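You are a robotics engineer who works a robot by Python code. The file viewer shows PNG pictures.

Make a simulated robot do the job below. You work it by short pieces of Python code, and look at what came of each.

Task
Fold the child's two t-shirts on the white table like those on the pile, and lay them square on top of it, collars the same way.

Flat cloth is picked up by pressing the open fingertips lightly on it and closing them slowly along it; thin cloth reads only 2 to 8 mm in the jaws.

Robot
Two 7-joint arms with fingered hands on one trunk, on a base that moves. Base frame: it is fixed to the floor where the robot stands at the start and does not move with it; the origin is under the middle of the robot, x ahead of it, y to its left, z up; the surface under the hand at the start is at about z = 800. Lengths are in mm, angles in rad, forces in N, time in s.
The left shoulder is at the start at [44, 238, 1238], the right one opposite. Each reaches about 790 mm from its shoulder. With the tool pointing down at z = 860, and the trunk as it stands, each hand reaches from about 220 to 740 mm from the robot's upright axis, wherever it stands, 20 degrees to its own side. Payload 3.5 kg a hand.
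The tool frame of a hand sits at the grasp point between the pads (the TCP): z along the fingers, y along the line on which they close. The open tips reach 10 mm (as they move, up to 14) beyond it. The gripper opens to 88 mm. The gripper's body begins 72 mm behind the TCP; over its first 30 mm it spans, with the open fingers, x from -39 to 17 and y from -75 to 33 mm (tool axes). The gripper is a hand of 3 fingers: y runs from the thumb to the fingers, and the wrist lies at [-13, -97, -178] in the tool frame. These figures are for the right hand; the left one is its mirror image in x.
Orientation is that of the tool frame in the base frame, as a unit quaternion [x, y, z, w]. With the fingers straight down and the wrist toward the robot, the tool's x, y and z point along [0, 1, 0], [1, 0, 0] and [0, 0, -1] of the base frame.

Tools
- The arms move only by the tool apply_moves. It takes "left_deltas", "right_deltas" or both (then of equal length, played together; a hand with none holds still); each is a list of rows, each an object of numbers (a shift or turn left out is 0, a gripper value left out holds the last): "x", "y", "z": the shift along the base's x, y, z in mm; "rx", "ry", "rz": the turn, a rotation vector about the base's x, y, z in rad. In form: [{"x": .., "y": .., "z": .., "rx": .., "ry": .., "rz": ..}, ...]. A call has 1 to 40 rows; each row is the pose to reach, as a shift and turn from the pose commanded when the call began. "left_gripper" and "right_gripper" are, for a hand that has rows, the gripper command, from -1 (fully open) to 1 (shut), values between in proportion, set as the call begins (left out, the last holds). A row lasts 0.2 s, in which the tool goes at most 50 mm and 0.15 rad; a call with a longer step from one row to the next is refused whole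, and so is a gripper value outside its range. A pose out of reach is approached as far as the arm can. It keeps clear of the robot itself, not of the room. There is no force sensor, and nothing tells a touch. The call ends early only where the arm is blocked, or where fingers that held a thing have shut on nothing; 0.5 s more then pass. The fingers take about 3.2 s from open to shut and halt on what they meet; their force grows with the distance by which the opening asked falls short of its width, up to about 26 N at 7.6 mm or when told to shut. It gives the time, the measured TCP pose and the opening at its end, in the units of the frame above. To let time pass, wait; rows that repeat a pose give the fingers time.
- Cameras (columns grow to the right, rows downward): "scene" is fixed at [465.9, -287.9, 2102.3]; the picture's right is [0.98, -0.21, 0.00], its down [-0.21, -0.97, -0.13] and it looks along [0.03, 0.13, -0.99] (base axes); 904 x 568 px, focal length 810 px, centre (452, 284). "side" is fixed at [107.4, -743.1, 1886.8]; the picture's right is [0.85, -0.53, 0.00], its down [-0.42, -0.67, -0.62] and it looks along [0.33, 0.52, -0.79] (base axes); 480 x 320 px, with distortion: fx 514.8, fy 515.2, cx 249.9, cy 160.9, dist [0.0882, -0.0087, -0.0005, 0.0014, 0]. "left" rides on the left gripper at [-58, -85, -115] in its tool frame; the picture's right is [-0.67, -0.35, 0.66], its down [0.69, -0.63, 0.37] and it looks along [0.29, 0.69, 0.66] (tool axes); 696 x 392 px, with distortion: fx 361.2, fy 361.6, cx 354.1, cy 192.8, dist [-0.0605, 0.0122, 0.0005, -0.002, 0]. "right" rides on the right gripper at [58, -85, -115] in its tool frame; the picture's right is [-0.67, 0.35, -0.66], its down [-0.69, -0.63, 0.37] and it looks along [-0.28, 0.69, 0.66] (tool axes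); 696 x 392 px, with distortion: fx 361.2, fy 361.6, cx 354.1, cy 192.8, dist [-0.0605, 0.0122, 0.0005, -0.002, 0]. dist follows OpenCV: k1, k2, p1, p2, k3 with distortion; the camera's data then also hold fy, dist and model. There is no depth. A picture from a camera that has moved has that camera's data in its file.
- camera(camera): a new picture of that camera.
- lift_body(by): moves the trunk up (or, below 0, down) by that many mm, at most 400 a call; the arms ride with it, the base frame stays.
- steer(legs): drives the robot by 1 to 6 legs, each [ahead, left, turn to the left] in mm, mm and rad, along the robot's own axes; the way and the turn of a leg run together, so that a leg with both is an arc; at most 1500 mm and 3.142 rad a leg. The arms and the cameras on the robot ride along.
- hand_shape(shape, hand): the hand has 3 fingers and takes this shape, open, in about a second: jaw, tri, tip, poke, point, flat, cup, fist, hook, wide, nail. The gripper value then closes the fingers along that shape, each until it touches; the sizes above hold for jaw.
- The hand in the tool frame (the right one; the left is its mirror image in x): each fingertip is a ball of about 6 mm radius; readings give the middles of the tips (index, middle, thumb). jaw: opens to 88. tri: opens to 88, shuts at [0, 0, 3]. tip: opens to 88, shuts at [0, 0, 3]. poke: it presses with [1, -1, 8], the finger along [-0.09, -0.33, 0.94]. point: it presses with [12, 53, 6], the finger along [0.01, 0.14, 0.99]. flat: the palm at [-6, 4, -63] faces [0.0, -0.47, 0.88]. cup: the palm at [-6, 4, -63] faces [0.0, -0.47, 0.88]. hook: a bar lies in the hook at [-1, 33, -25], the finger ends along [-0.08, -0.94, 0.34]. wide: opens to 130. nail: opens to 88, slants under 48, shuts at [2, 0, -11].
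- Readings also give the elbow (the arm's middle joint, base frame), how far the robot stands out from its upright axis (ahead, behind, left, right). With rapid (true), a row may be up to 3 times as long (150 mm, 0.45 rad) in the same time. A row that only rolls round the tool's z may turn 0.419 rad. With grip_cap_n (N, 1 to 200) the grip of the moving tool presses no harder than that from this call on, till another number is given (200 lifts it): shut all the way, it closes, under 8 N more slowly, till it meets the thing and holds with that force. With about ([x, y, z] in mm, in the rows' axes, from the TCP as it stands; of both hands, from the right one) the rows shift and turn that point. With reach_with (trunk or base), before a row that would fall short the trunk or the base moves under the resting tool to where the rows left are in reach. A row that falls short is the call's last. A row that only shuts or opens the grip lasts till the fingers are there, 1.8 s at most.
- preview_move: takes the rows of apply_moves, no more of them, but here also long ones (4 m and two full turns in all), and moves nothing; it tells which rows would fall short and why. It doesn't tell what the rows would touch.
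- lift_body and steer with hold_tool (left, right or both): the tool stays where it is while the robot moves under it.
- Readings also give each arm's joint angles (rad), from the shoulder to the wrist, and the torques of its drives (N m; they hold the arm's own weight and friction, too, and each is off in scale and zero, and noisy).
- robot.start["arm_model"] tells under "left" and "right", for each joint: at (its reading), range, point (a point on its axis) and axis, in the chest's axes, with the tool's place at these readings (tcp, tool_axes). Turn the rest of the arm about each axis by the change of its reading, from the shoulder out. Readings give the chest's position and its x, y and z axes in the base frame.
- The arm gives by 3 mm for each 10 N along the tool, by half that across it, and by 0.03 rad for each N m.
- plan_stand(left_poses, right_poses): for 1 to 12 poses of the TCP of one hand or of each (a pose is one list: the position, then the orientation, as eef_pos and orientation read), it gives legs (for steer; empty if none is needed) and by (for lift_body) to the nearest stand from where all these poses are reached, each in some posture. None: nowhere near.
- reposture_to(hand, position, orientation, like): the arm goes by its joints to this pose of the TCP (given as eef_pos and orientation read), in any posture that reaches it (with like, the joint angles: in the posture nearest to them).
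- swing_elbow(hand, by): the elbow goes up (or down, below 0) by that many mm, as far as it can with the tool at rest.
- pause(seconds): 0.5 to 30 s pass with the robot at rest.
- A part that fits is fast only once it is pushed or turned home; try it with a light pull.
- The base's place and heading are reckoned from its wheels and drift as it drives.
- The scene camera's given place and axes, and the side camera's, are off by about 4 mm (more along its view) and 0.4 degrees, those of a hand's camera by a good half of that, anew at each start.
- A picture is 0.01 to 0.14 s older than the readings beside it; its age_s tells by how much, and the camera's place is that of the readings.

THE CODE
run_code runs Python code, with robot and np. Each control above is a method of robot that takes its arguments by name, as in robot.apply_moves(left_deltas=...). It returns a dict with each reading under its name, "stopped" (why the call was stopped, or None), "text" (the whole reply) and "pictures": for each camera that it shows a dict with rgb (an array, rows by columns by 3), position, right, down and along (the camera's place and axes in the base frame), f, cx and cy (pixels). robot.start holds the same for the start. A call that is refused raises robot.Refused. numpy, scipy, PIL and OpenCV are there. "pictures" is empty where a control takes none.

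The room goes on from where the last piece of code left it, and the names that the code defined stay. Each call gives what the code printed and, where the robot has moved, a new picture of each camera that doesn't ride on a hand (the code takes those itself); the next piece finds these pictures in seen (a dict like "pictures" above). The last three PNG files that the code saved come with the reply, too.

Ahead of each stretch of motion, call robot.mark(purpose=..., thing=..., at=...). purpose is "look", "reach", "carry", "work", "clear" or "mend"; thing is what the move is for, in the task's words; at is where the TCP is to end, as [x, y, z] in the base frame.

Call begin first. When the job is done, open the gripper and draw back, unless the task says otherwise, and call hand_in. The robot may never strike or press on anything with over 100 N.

Request:
begin()

```text
The code runs in /workdir/runs/start0.
clock: 0.0
left_eef_pos: [545.1, 130.7, 1102.9]
left_orientation: [0.706, 0.708, -0.001, -0.002]
left_width: 87.6
left_shape: jaw
left_fingertips: [[-5.8, 48.2, 1.5], [9.4, 50.7, 3.2], [0.1, -49.8, 0.6]]
left_joint angles: [0.927, -0.033, 0.063, 1.777, 0.923, -2.578, 1.201]
left_joint torques: [13.45, 1.83, -1.06, 3.24, -0.03, 0.22, 0.2]
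left_elbow: [279.0, 190.0, 1054.0]
right_eef_pos: [417.6, -252.0, 1020.5]
right_orientation: [0.708, 0.706, -0.001, -0.002]
right_width: 87.6
right_shape: jaw
right_fingertips: [[4.6, 48.5, 2.5], [-8.7, 49.7, 2.8], [0.1, -50.0, 0.8]]
right_joint angles: [0.382, 0.578, -0.065, 2.327, 1.395, -2.396, 1.438]
right_joint torques: [4.8, 5.49, 3.83, 1.61, -0.11, -0.01, 0.0]
right_elbow: [157.0, -393.0, 1002.0]
trunk travel left (down, up): [-308.0, 146.0]
robot x, y, heading: [4.2, -1.8, -0.001]
stands out: [610.0, 230.0, 310.0, 460.0]
chest position: [-9.4, -1.0, 1232.8]
chest axes: [[0.9981, 0.0, -0.0608], [0.0, 1.0, 0.0008], [0.0608, -0.0008, 0.9981]]
at 0 s; pictures: scene, side
```

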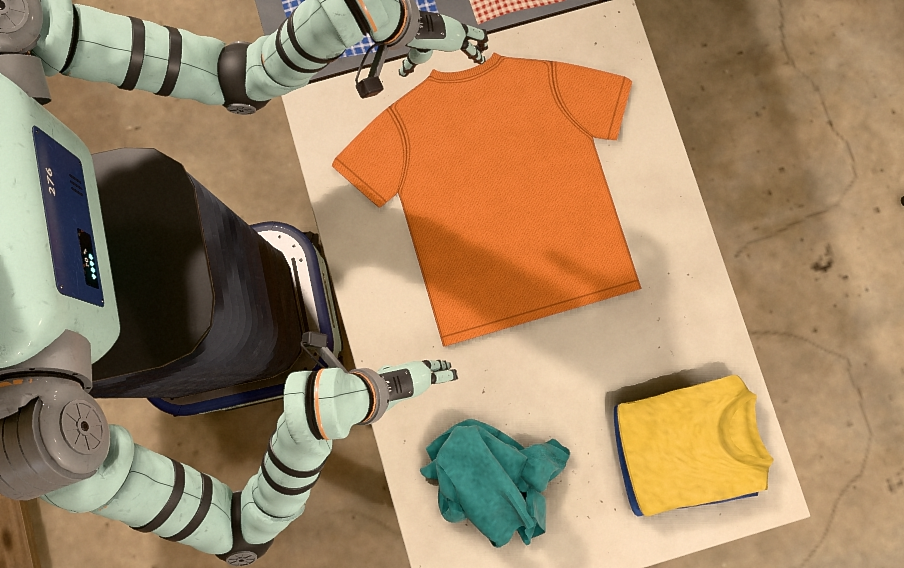

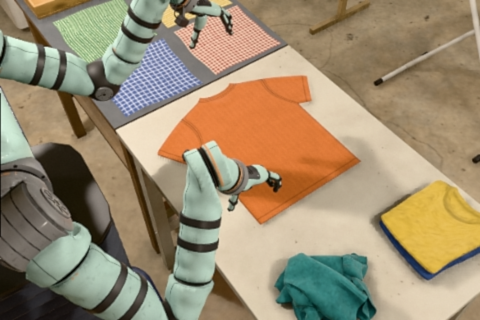

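```python
from PIL import Image
import cv2, json
print(robot.start.keys())
P=robot.start['pictures']
for k,v in P.items():
    print(k,{a:(b if a!='rgb' else b.shape) for a,b in v.items()})
sc=P['scene']; sd=P['side']
def crop(rgb,box,s,name):
    im=Image.fromarray(rgb).crop(box); im=im.resize((int(im.width*s),int(im.height*s)),Image.LANCZOS); im.save(name)
crop(sc['rgb'],(580,350,820,540),5,'pile.png')
crop(sc['rgb'],(400,400,600,568),5,'teal.png')
crop(sc['rgb'],(310,30,670,370),3,'orange.png')
print(robot.start['arm_model'])
```

```text
dict_keys(['stopped', 'text', 'clock', 'left_eef_pos', 'left_orientation', 'left_width', 'left_shape', 'left_fingertips', 'left_joint angles', 'left_joint torques', 'left_elbow', 'right_eef_pos', 'right_orientation', 'right_width', 'right_shape', 'right_fingertips', 'right_joint angles', 'right_joint torques', 'right_elbow', 'trunk travel left (down, up)', 'robot x, y, heading', 'stands out', 'chest position', 'chest axes', 'pictures', 'arm_model'])
scene {'position': array([ 465.9, -287.9, 2102.3]), 'right': array([ 0.9771, -0.2128,  0.    ]), 'down': array([-0.2109, -0.9682, -0.1343]), 'along': array([ 0.0286,  0.1312, -0.9909]), 'f': 809.8, 'cx': 452.0, 'cy': 284.0, 'age_s': 0.053, 'rgb': (568, 904, 3)}
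right {'position': array([ 332.6, -193.3, 1135.7]), 'right': array([ 0.3506, -0.6718,  0.6524]), 'down': array([-0.6317, -0.6839, -0.3648]), 'along': array([ 0.6913, -0.2843, -0.6642]), 'f': 361.2, 'cx': 354.1, 'cy': 192.8, 'fy': 361.6, 'dist': array([-0.0605,  0.0122,  0.0005, -0.002 ,  0.    ]), 'model': 'radial', 'age_s': 0.027, 'rgb': (392, 696, 3)}
left {'position': array([ 460.3,   71.1, 1218.2]), 'right': array([-0.3496, -0.669 , -0.6558]), 'down': array([-0.6331,  0.6848, -0.361 ]), 'along': array([ 0.6907,  0.289 , -0.6629]), 'f': 361.2, 'cx': 354.1, 'cy': 192.8, 'fy': 361.6, 'dist': array([-0.0605,  0.0122,  0.0005, -0.002 ,  0.    ]), 'model': 'radial', 'age_s': 0.047, 'rgb': (392, 696, 3)}
side {'position': array([ 107.4, -743.1, 1886.8]), 'right': array([ 0.8482, -0.5296,  0.    ]), 'down': array([-0.4174, -0.6685, -0.6155]), 'along': array([ 0.326 ,  0.5221, -0.7881]), 'f': 514.8, 'cx': 249.9, 'cy': 160.9, 'fy': 515.2, 'dist': array([ 0.0882, -0.0087, -0.0005,  0.0014,  0.    ]), 'model': 'radial', 'age_s': 0.05, 'rgb': (320, 480, 3)}
{'left': {'at': [0.92625, -0.03281, 0.06301, 1.77675, 0.92328, -2.57837, 1.20079], 'range': [[-1.15192, 2.96706], [-0.40143, 2.56563], [-2.56563, 2.56563], [0.03491, 2.51327], [-2.86234, 2.86234], [-2.86234, 2.86234], [-3.00197, 3.00197]], 'point': [[37.0, 174.0, 0.9], [52.9, 239.0, 8.5], [121.3, 225.9, -49.0], [298.6, 190.4, -161.1], [364.4, 172.3, -93.7], [451.2, 144.8, 78.0], [486.9, 144.9, 36.1]], 'axis': [[0.0007, -0.9556, -0.2948], [0.5989, -0.2357, 0.7653], [-0.7571, 0.1449, 0.6371], [-0.2228, -0.9739, -0.0433], [-0.4464, 0.1414, -0.8836], [-0.9382, -0.3153, -0.1425], [-0.6481, -0.0019, 0.7615]], 'slides': [False, False, False, False, False, False, False], 'tcp': [558.5, 132.5, -93.8], 'tool_axes': [[-0.0025, 1.0, 0.0004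], [0.9982, 0.0025, 0.0593], [0.0593, 0.0006, -0.9982]]}, 'right': {'at': [0.3817, 0.57735, -0.06528, 2.32583, 1.39417, -2.39704, 1.43763], 'range': [[-1.15192, 2.96706], [-0.40143, 2.56563], [-2.56563, 2.56563], [0.03491, 2.51327], [-2.86234, 2.86234], [-2.86234, 2.86234], [-3.00197, 3.00197]], 'point': [[36.9, -172.0, 1.2], [44.4, -239.0, 2.6], [76.9, -286.5, -67.0], [179.7, -392.6, -220.1], [245.2, -356.4, -160.1], [329.2, -263.0, -11.7], [364.8, -263.0, -53.6]], 'axis': [[-0.0008, -0.9551, 0.2963], [-0.9272, -0.1103, -0.358], [0.3601, -0.526, -0.7705], [-0.0426, -0.8343, 0.5496], [0.4319, 0.4807, 0.7632], [0.9775, -0.1165, 0.1756], [0.6484, -0.0005, -0.7613]], 'slides': [False, False, False, False, False, False, False], 'tcp': [436.5, -250.4, -183.4], 'tool_axes': [[0.0015, 1.0, 0.0005], [0.9982, -0.0015, 0.0596], [0.0596, 0.0005, -0.9982]]}}
at 0 s; pictures: pile.png, teal.png, orange.png
```

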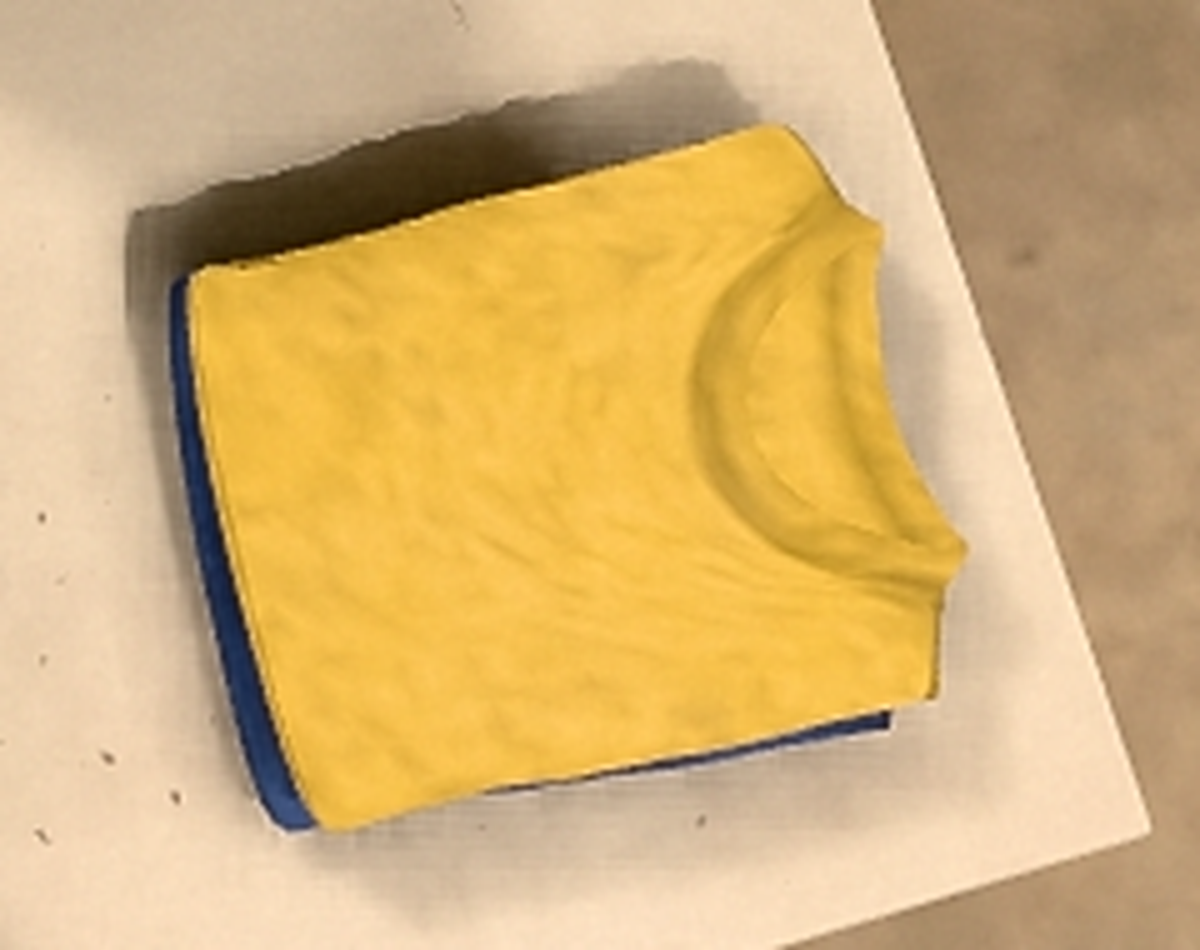

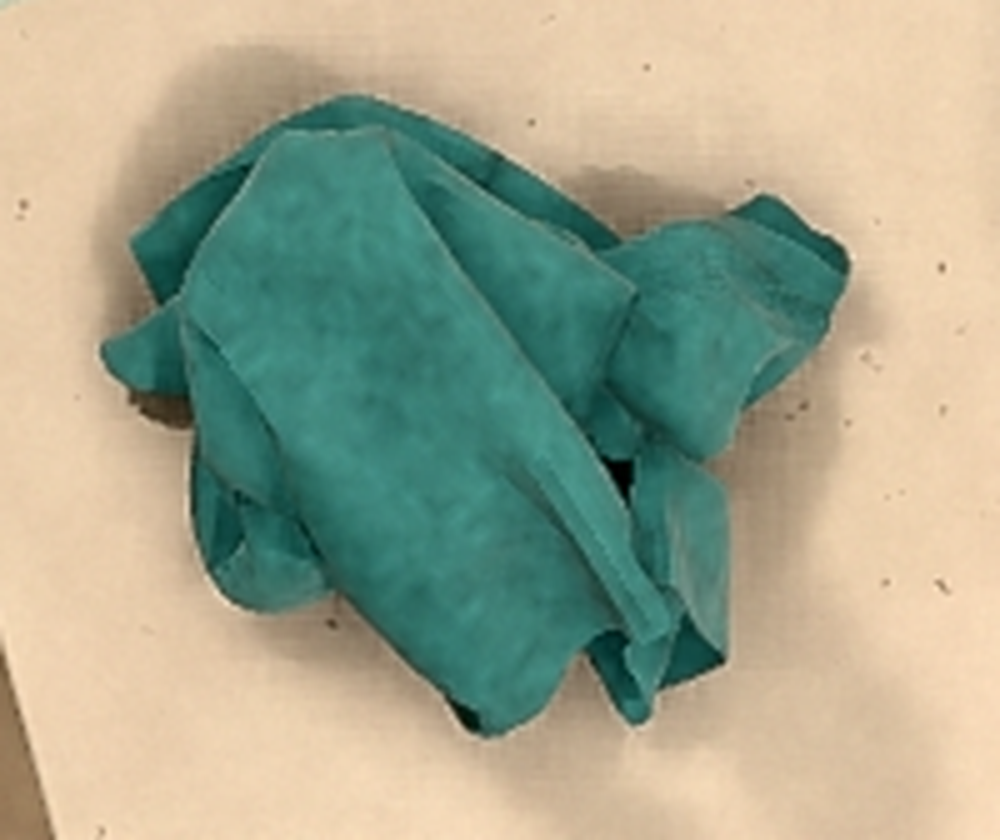

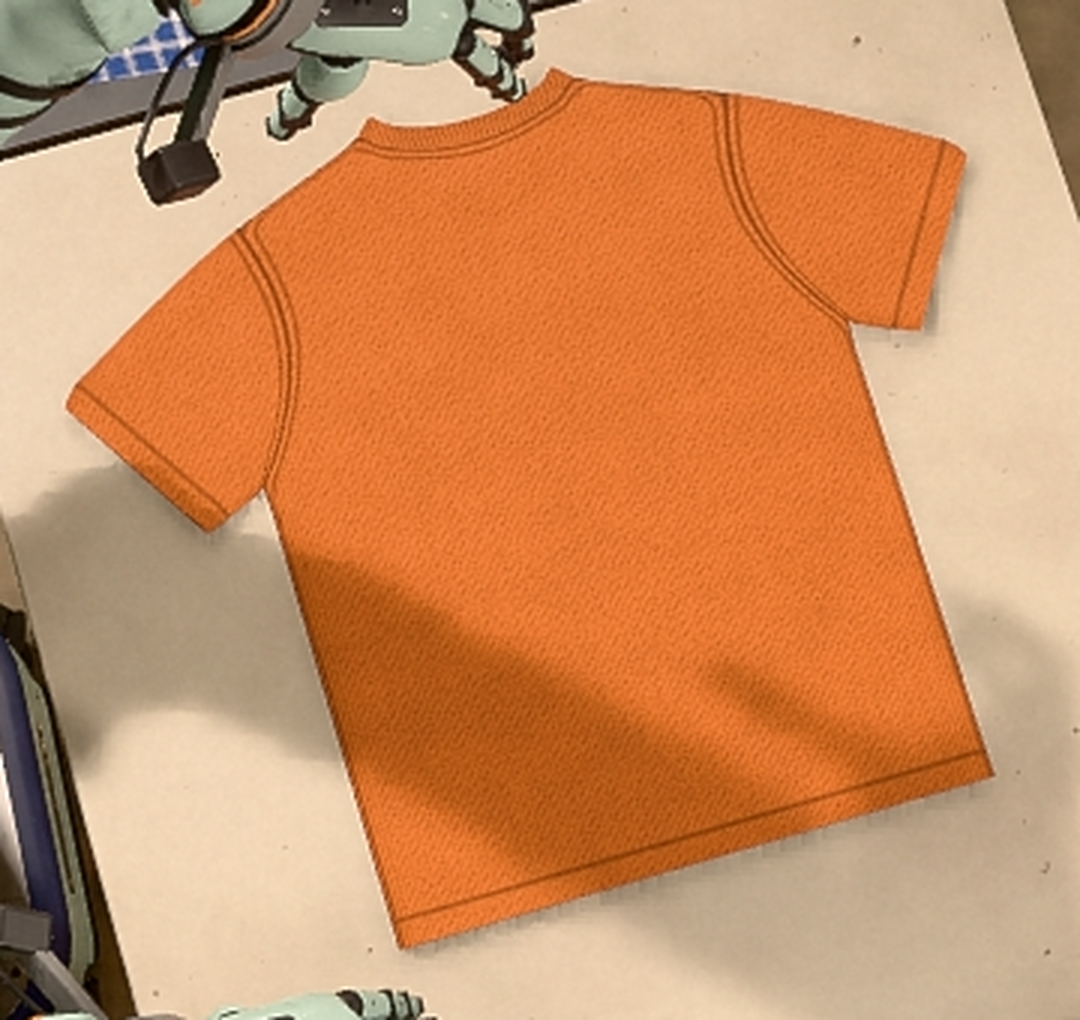

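```python
def ray(c,u,v):
    if 'dist' in c:
        K=np.array([[c['f'],0,c['cx']],[0,c.get('fy',c['f']),c['cy']],[0,0,1]])
        x,y=cv2.undistortPoints(np.array([[[u,v]]],float),K,np.array(c['dist']))[0,0]
    else:
        x,y=(u-c['cx'])/c['f'],(v-c['cy'])/c['f']
    d=np.array(c['along'])+x*np.array(c['right'])+y*np.array(c['down'])
    return np.array(c['position'],float),d/np.linalg.norm(d)
def onz(c,u,v,z=800):
    o,d=ray(c,u,v); return o+d*(z-o[2])/d[2]
def proj(c,p):
    p=np.asarray(p,float)-np.array(c['position'])
    zz=p@np.array(c['along']); x=p@np.array(c['right'])/zz; y=p@np.array(c['down'])/zz
    if 'dist' in c:
        k1,k2,p1,p2,k3=c['dist']; r2=x*x+y*y; k=1+k1*r2+k2*r2*r2+k3*r2**3
        x,y=x*k+2*p1*x*y+p2*(r2+2*x*x), y*k+p1*(r2+2*y*y)+2*p2*x*y
    u=c['f']*x+c['cx']; v=c.get('fy',c['f'])*y+c['cy']
    u=np.where(zz>0,u,-1e4)
    return np.stack([u,v],-1)
def tri(obs):
    A=np.zeros((3,3));b=np.zeros(3)
    for c,u,v in obs:
        o,d=ray(c,u,v); M=np.eye(3)-np.outer(d,d); A+=M;b+=M@o
    p=np.linalg.solve(A,b)
    return p,[np.round(proj(c,p)-[u,v],1) for c,u,v in obs]
def ortho(c,name,xr=(200,950),yr=(-850,200),z=800,s=1.2,grid=50,pts=()):
    # picture: up = +x, left = +y
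    W=int((yr[1]-yr[0])*s);H=int((xr[1]-xr[0])*s)
    cc,rr=np.meshgrid(np.arange(W),np.arange(H))
    p=np.stack([xr[1]-rr/s,yr[1]-cc/s,np.full(cc.shape,z,float)],-1)
    uv=proj(c,p).astype(np.float32)
    im=cv2.remap(np.ascontiguousarray(c['rgb']),uv[...,0],uv[...,1],cv2.INTER_CUBIC)
    if grid:
        ov=im.copy()
        for x in range(int(np.ceil(xr[0]/grid)*grid),int(xr[1])+1,grid):
            r=int((xr[1]-x)*s); cv2.line(ov,(0,r),(W,r),(0,0,0),1)
        for y in range(int(np.ceil(yr[0]/grid)*grid),int(yr[1])+1,grid):
            q=int((yr[1]-y)*s); cv2.line(ov,(q,0),(q,H),(0,0,0),1)
        im=cv2.addWeighted(ov,.22,im,.78,0)
        for x in range(int(np.ceil(xr[0]/grid)*grid),int(xr[1])+1,grid):
            r=int((xr[1]-x)*s); cv2.putText(im,str(x),(2,r-2),0,.42,(0,0,160),1,cv2.LINE_AA)
        for y in range(int(np.ceil(yr[0]/grid)*grid),int(yr[1])+1,grid):
            q=int((yr[1]-y)*s); cv2.putText(im,str(y),(q+2,12),0,.42,(0,0,160),1,cv2.LINE_AA)
    for p in pts:
        cv2.circle(im,(int((yr[1]-p[1])*s),int((xr[1]-p[0])*s)),4,(255,0,255),1)
    if name: Image.fromarray(im).save(name)
    return im
ortho(sc,'top.png')
Image.fromarray(np.vstack([P['left']['rgb'],P['right']['rgb']])).resize((1044,1176),Image.LANCZOS).save('hands.png')
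crop(sd['rgb'],(0,0,480,320),2.6,'side.png')
print(tri([(sc,641,288.5),(sd,360,161)]))
print(tri([(sc,444,346),(sd,260,223)]))
print(tri([(sc,632,79.5),(sd,305,76)]))
print(tri([(sc,281,96),(sd,116,130)]))
```

```text
(array([ 796.03947861, -188.31333407,  816.73572248]), [array([-0.7, -0.4]), array([0.5, 0. ])])
(array([ 468.73824774, -211.73864001,  823.28791951]), [array([-0.5, -0.2]), array([0.4, 0. ])])
(array([867.71268698, 156.15576101, 811.65672123]), [array([-1. , -0.5]), array([0.6, 0. ])])
(array([293.83854534, 247.11476904, 822.05347112]), [array([-0.2, -0.1]), array([0.1, 0. ])])
at 0 s; pictures: top.png, hands.png, side.png
```

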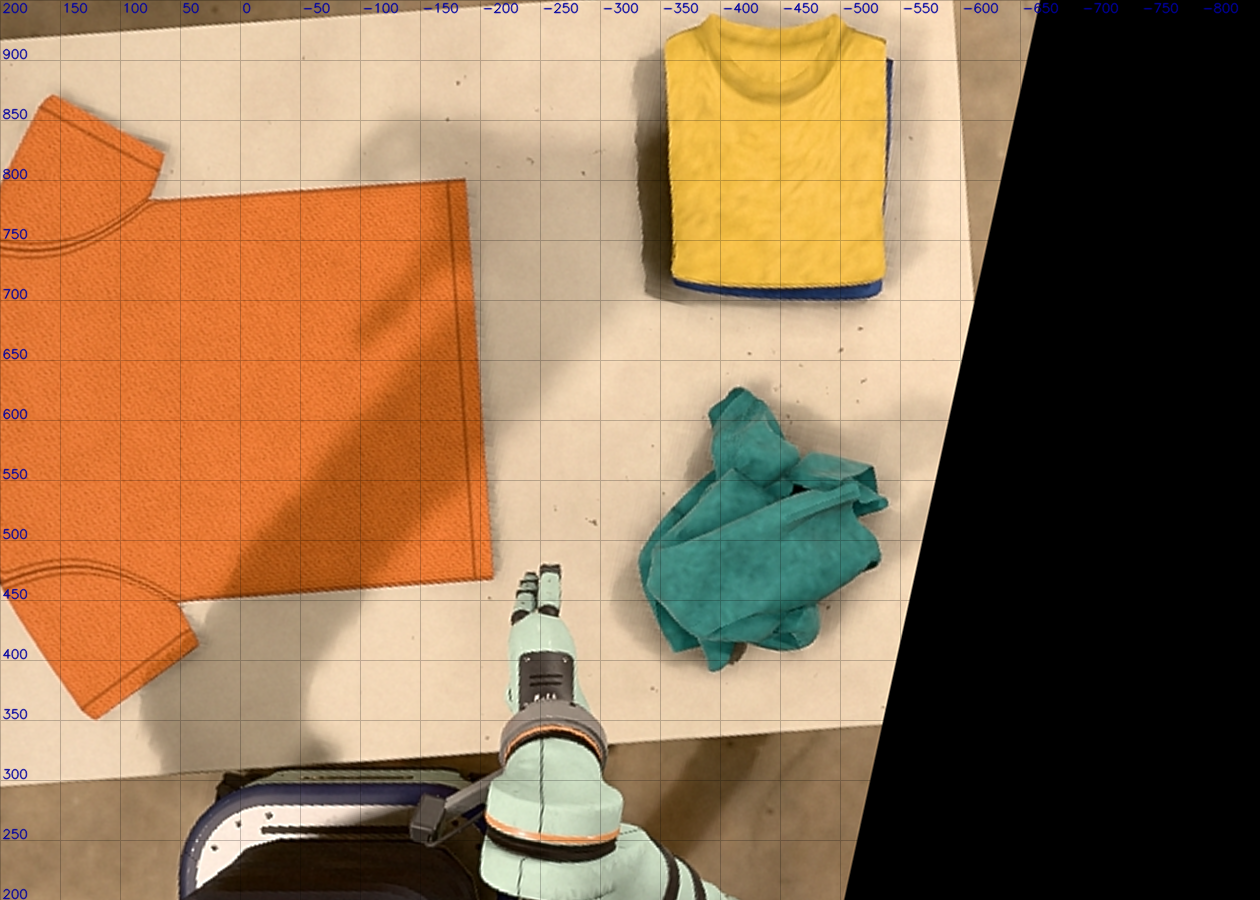

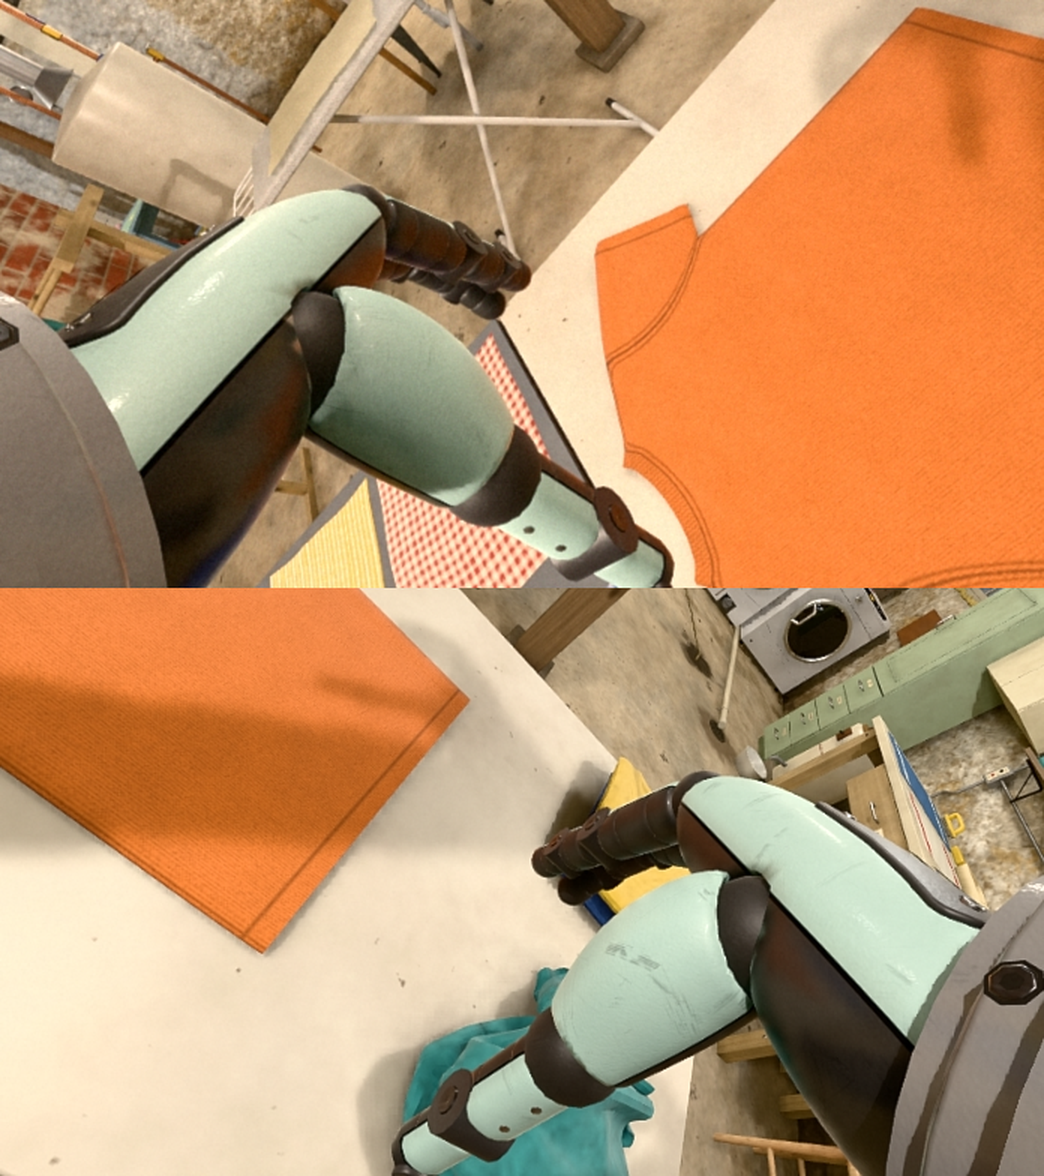

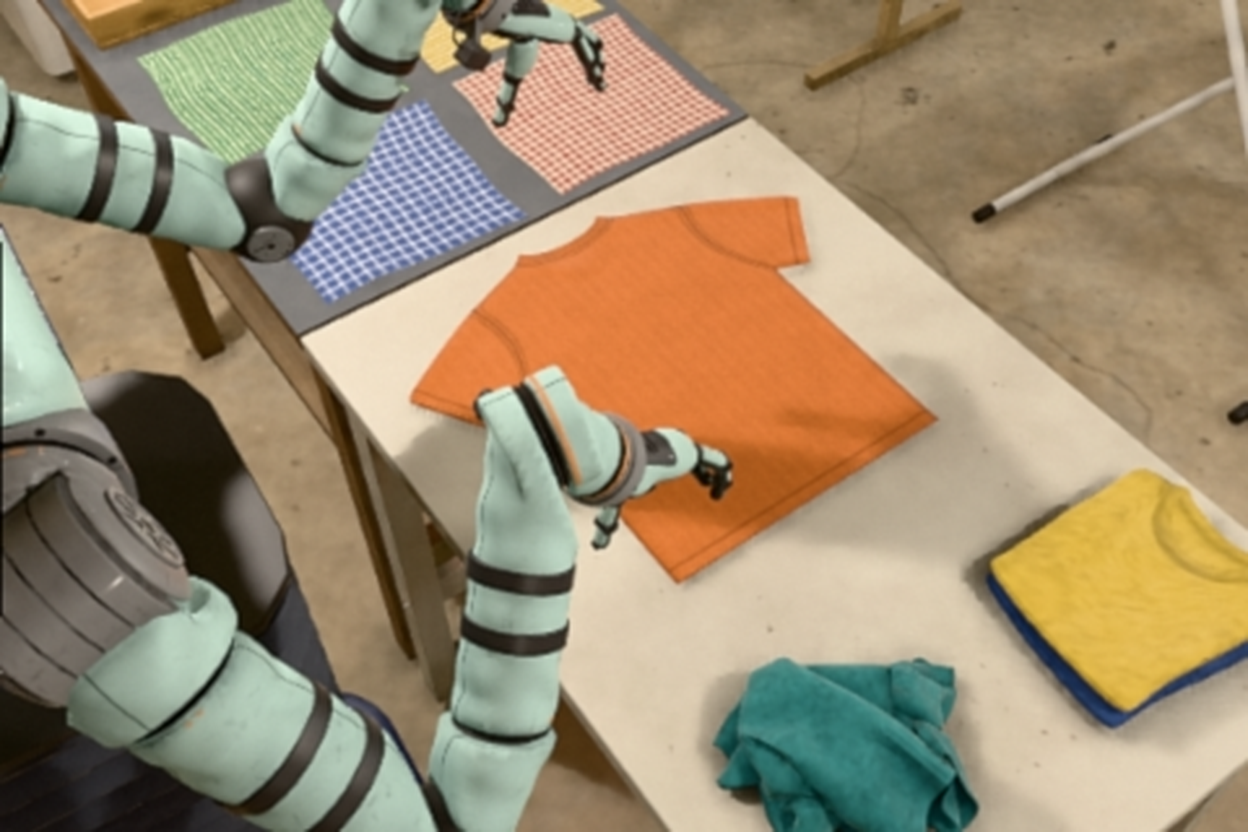

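```python
def sheet(items,name,half=16,s=8,cols=5):
    tiles=[]
    for c,u,v in items:
        M=np.array([[s,0,-(u-half)*s],[0,s,-(v-half)*s]],float)
        t=cv2.warpAffine(np.ascontiguousarray(c['rgb']),M,(2*half*s,2*half*s),flags=cv2.INTER_CUBIC)
        cv2.drawMarker(t,(half*s,half*s),(0,0,255),cv2.MARKER_CROSS,14,1)
        cv2.putText(t,f"{u:.1f},{v:.1f}",(3,12),0,.45,(0,0,0),1)
        tiles.append(t)
    while len(tiles)%cols: tiles.append(np.zeros_like(tiles[0]))
    Image.fromarray(np.vstack([np.hstack(tiles[i:i+cols]) for i in range(0,len(tiles),cols)])).save(name)
L0,R0=P['left'],P['right']
feat={'hemN':[(sc,444,346),(sd,261,223.5),(R0,176,243.3)],
'hemF':[(sc,641,288.5),(sd,360,161),(R0,312.7,74.7),(L0,611.3,5.3)],
'slF_low':[(sc,617.5,139),(sd,311,100.5),(L0,458.7,136.3)],
'pitF':[(sc,593.5,137),(sd,299,103),(L0,465.5,156.5)],
'colF':[(sc,495,52.5),(sd,230,83.5),(L0,415.5,310)],
'slF_top':[(sc,632,79.5),(sd,306,76),(L0,398,161)]}
sheet([o for v in feat.values() for o in v],'f.png')
```

```text
at 0 s; pictures: f.png
```

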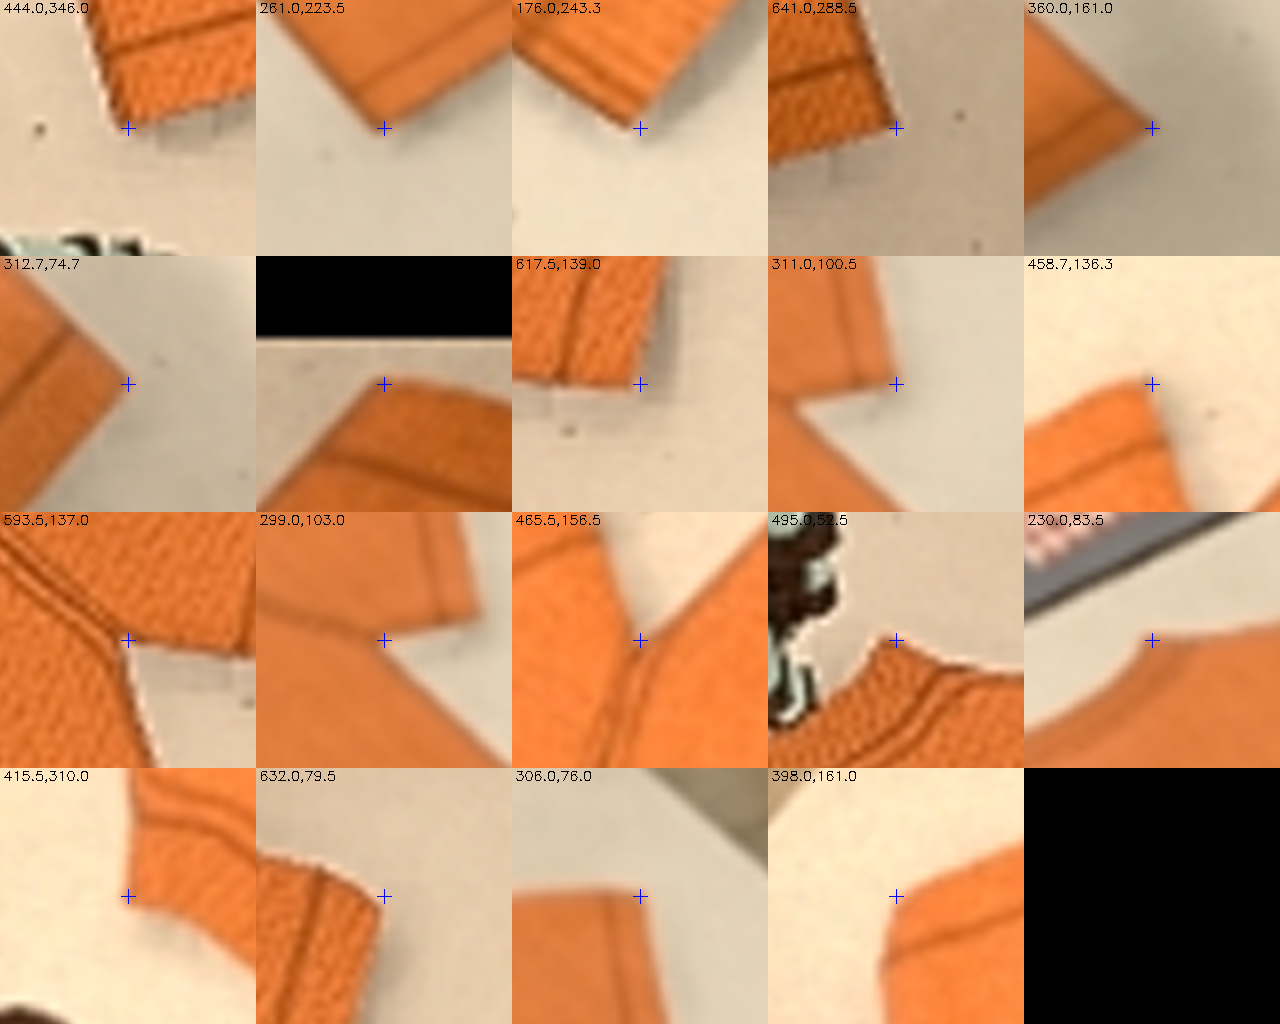

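```python
from scipy.optimize import least_squares
from scipy.spatial.transform import Rotation as Rot
cams={'sc':sc,'sd':sd,'L':L0,'R':R0}
F={ # name:(height above table or None, obs)
'hemN':(4,[('sc',443.2,346),('sd',260.6,223.5),('R',175,243.6)]),
'hemF':(4,[('sc',640.8,288.5),('sd',360,160.7),('R',312.7,74.5),('L',610,4.5)]),
'slF_low':(4,[('sc',616.5,139.6),('sd',311,100.3),('L',458,135.3)]),
'pitF':(3,[('sc',592.8,137.3),('sd',298,103.2),('L',465.3,157.8)]),
'colF':(3,[('sc',493.5,52.2),('sd',230,83.2),('L',415.3,311)]),
's1':(0,[('sc',433,346.2),('sd',253.7,226.8),('R',158.5,254.5)]),
's2':(0,[('sc',608.6,144.8),('L',466.2,140)]),
's3':(0,[('sc',649,287),('R',316.6,71.8)]),
}
def corr(c,d):
    Rm=Rot.from_rotvec(d[3:]).as_matrix(); c=dict(c)
    c['position']=np.array(c['position'])+d[:3]
    for k in('right','down','along'): c[k]=Rm@np.array(c[k])
    return c
names=list(F)
def solve():
    def res(x):
        cs={k:corr(c,x[6*i:6*i+6]) for i,(k,c) in enumerate(cams.items())}
        r=[]
        for i,k in enumerate(cams):
            s=(4,.007) if i<2 else (2.4,.004)
            r+=list(x[6*i:6*i+3]/s[0])+list(x[6*i+3:6*i+6]/s[1])
        zt=x[24]
        for j,n in enumerate(names):
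            p=x[25+3*j:28+3*j]
            if F[n][0] is not None: r.append((p[2]-zt-F[n][0])/(.3 if F[n][0]==0 else 2))
            for k,u,v in F[n][1]: r+=list((proj(cs[k],p)-[u,v])/.6)
        return np.array(r)
    x0=np.r_[np.zeros(24),800,np.concatenate([onz(cams[F[n][1][0][0]],*F[n][1][0][1:]) for n in names])]
    s=least_squares(res,x0,x_scale=np.r_[np.tile([1,1,1,.002,.002,.002],4),np.ones(len(x0)-24)])
    cov=np.linalg.inv(s.jac.T@s.jac)
    return s,cov
s,cov=solve()
print(s.cost,s.x[:24].reshape(4,6).round(4),s.x[24],cov[24,24]**.5,s.x[25:].reshape(-1,3).round(1))
for n in names: print(n,tri([(cams[k],u,v) for k,u,v in F[n][1] if k!='sd'])[0].round(1))
def Q(r,h): return Rot.from_quat(r[h+'_orientation'])
def tips(r,h): return np.array(r[h+'_eef_pos'])+Q(r,h).apply(np.array(r[h+'_fingertips']))
it=[]
for h in('left','right'):
    for p in tips(robot.start,h):
        for c in (sc,sd): it.append((c,*proj(c,p)))
sheet(it,'f.png',cols=4)
```

```text
5.307394791100543 [[ 1.0739e+00  1.2276e+00 -3.4709e+00  2.0000e-03 -3.0000e-04 -0.0000e+00]
 [-1.8185e+00 -2.7779e+00  1.3725e+00 -1.3000e-03  2.5000e-03 -3.0000e-04]
 [ 3.5860e-01  3.5050e-01 -2.1880e-01 -3.0000e-04 -8.0000e-04  1.6000e-03]
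 [-9.0500e-02  2.0770e-01  9.7430e-01  2.0000e-04 -1.4000e-03 -1.2000e-03]] 797.8121973400405 3.4573549960913805 [[ 469.7 -207.3  801.9]
 [ 801.3 -183.7  800.4]
 [ 822.    64.8  802.8]
 [ 785.3   78.9  799.8]
 [ 657.6  258.1  800.6]
 [ 454.2 -203.6  797.8]
 [ 808.8   60.9  797.8]
 [ 816.  -184.5  797.8]]
hemN [ 468.7 -209.1  800.8]
hemF [ 801.8 -185.5  797.8]
slF_low [822.2  63.  801.3]
pitF [786.3  77.5 796.4]
colF [655.2 254.7 805.2]
s1 [ 452.7 -205.5  799. ]
s2 [809.   59.2 796. ]
s3 [ 815.8 -186.1  796.2]
at 0 s; pictures: f.png
```

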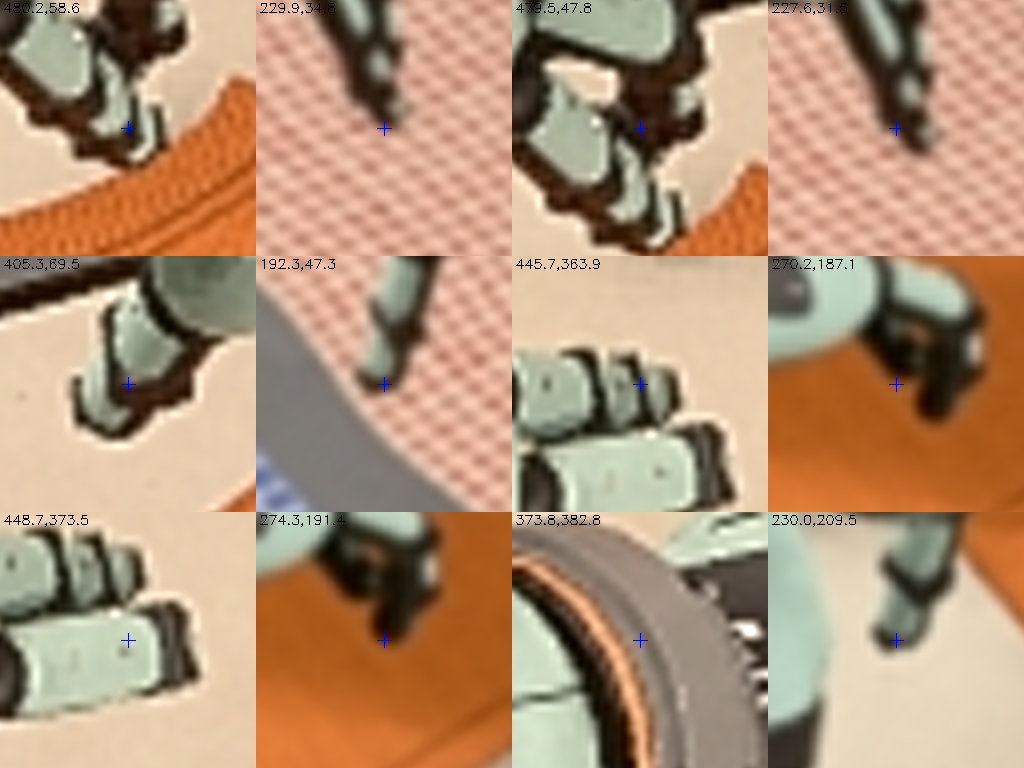

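```python
import time
DC={k:s.x[6*i:6*i+6].copy() for i,k in enumerate(cams)}
ZT=799
def SC(p=None): return corr((p or seen)['scene'],DC['sc'])
def SD(p=None): return corr((p or seen)['side'],DC['sd'])
sc0=corr(sc,DC['sc']); sd0=corr(sd,DC['sd'])
ortho(sc0,'top.png',xr=(250,1000),yr=(-650,400),z=801)
R_DOWN=Rot.from_matrix(np.array([[0,1,0],[1,0,0],[0,0,-1.]]).T)
def ori(yaw=0,tilt=0,roll=0):
    # tilt>0: fingers point toward the finger side (away from the wrist); yaw about base z (deg)
    return Rot.from_euler('z',yaw,degrees=True)*Rot.from_euler('y',-tilt,degrees=True)*Rot.from_euler('x',roll,degrees=True)*R_DOWN
def pose(p,R): return [float(a) for a in p]+[float(a) for a in R.as_quat()]
for tl in (0,20):
    r=robot.plan_stand(left_poses=[pose((840,130,808),ori(0,tl))],right_poses=[pose((790,-165,808),ori(0,tl))]); print(tl,r['text'] if r else r)
    r=robot.plan_stand(left_poses=[pose((900,-375,850),ori(0,tl))],right_poses=[pose((900,-535,850),ori(0,tl))]); print(tl,r['text'] if r else r)
# pile
for n,(a,b) in {'near-left':((618,404),(381,215)),'near-right':((645,516),(432,272)),'far-left':((735,375),(441,181))}.items():
    print(n,tri([(sc0,*a),(sd0,*b)]))
crop(sd['rgb'],(360,160,480,300),8,'side.png')
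```

```text
0 legs: [[150.0, -75.0, 0.0]]
by: -200.0
0 legs: [[225.0, -300.0, 0.0]]
by: -200.0
20 legs: [[75.0, -75.0, 0.0]]
by: -300.0
20 legs: [[225.0, -225.0, 0.0], [0.0, 0.0, -0.262]]
by: -200.0
near-left (array([ 714.85014266, -354.40938148,  835.6792937 ]), [array([0.4, 0.2]), array([-0.3, -0. ])])
near-right (array([ 712.89241776, -524.60432002,  836.17240087]), [array([-0.8, -0.5]), array([0.7, 0. ])])
far-left (array([ 907.1575763 , -352.14735126,  829.576559  ]), [array([2.1, 1.2]), array([-1.5, -0. ])])
at 0 s; pictures: scene, side, top.png, side.png
```

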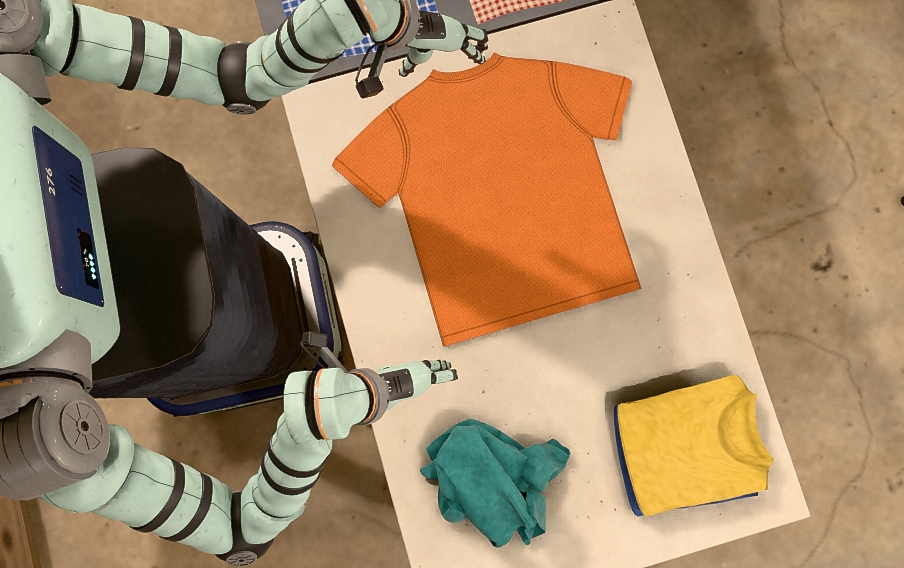

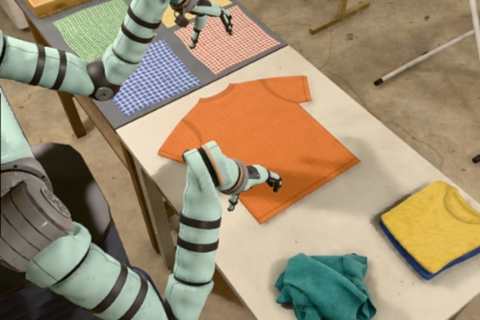

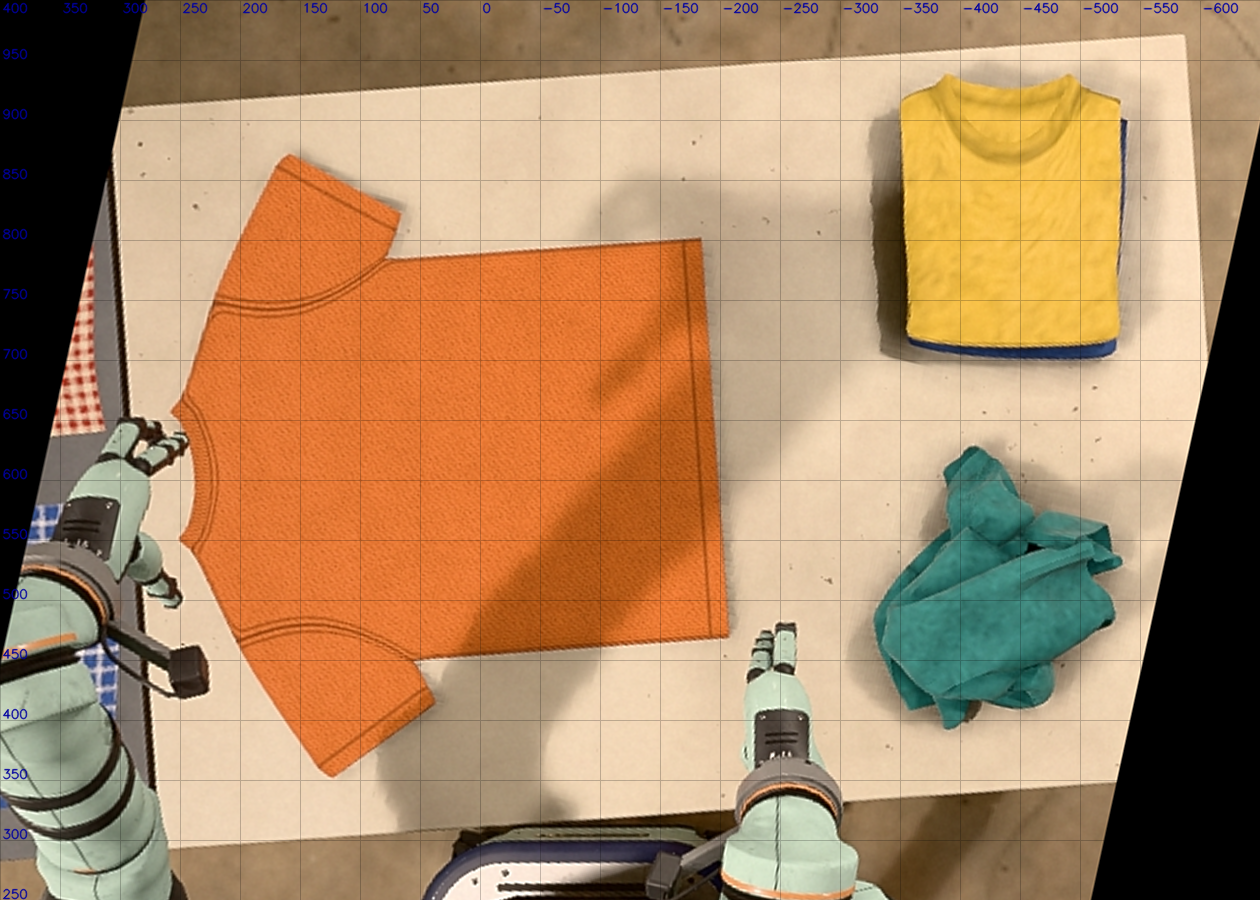

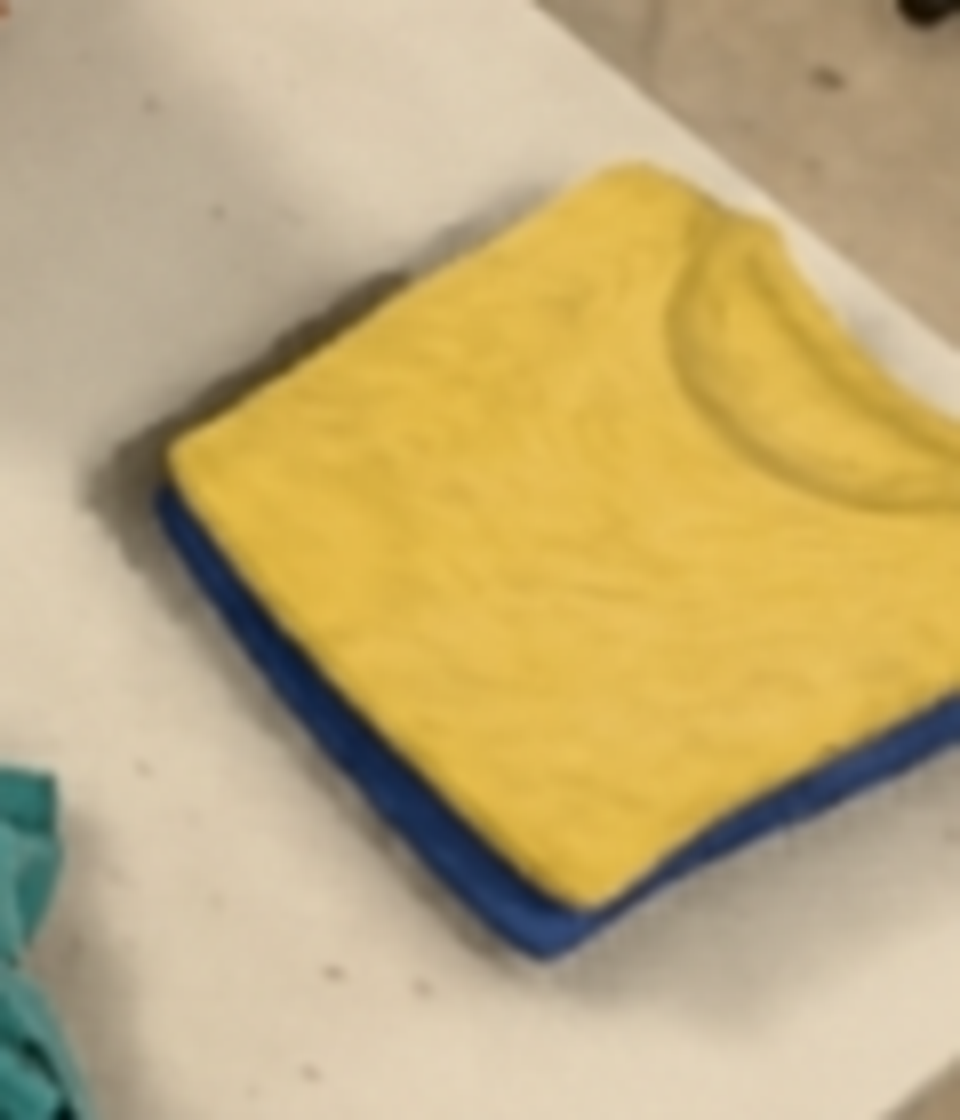

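```python
def gam(rgb,g=.5): return (255*(rgb/255.)**g).astype(np.uint8)
crop(gam(sc['rgb']),(0,60,400,460),3,'a.png')
crop(gam(sd['rgb']),(0,90,260,320),4.5,'b.png')
```

```text
at 0 s; pictures: a.png, b.png
```

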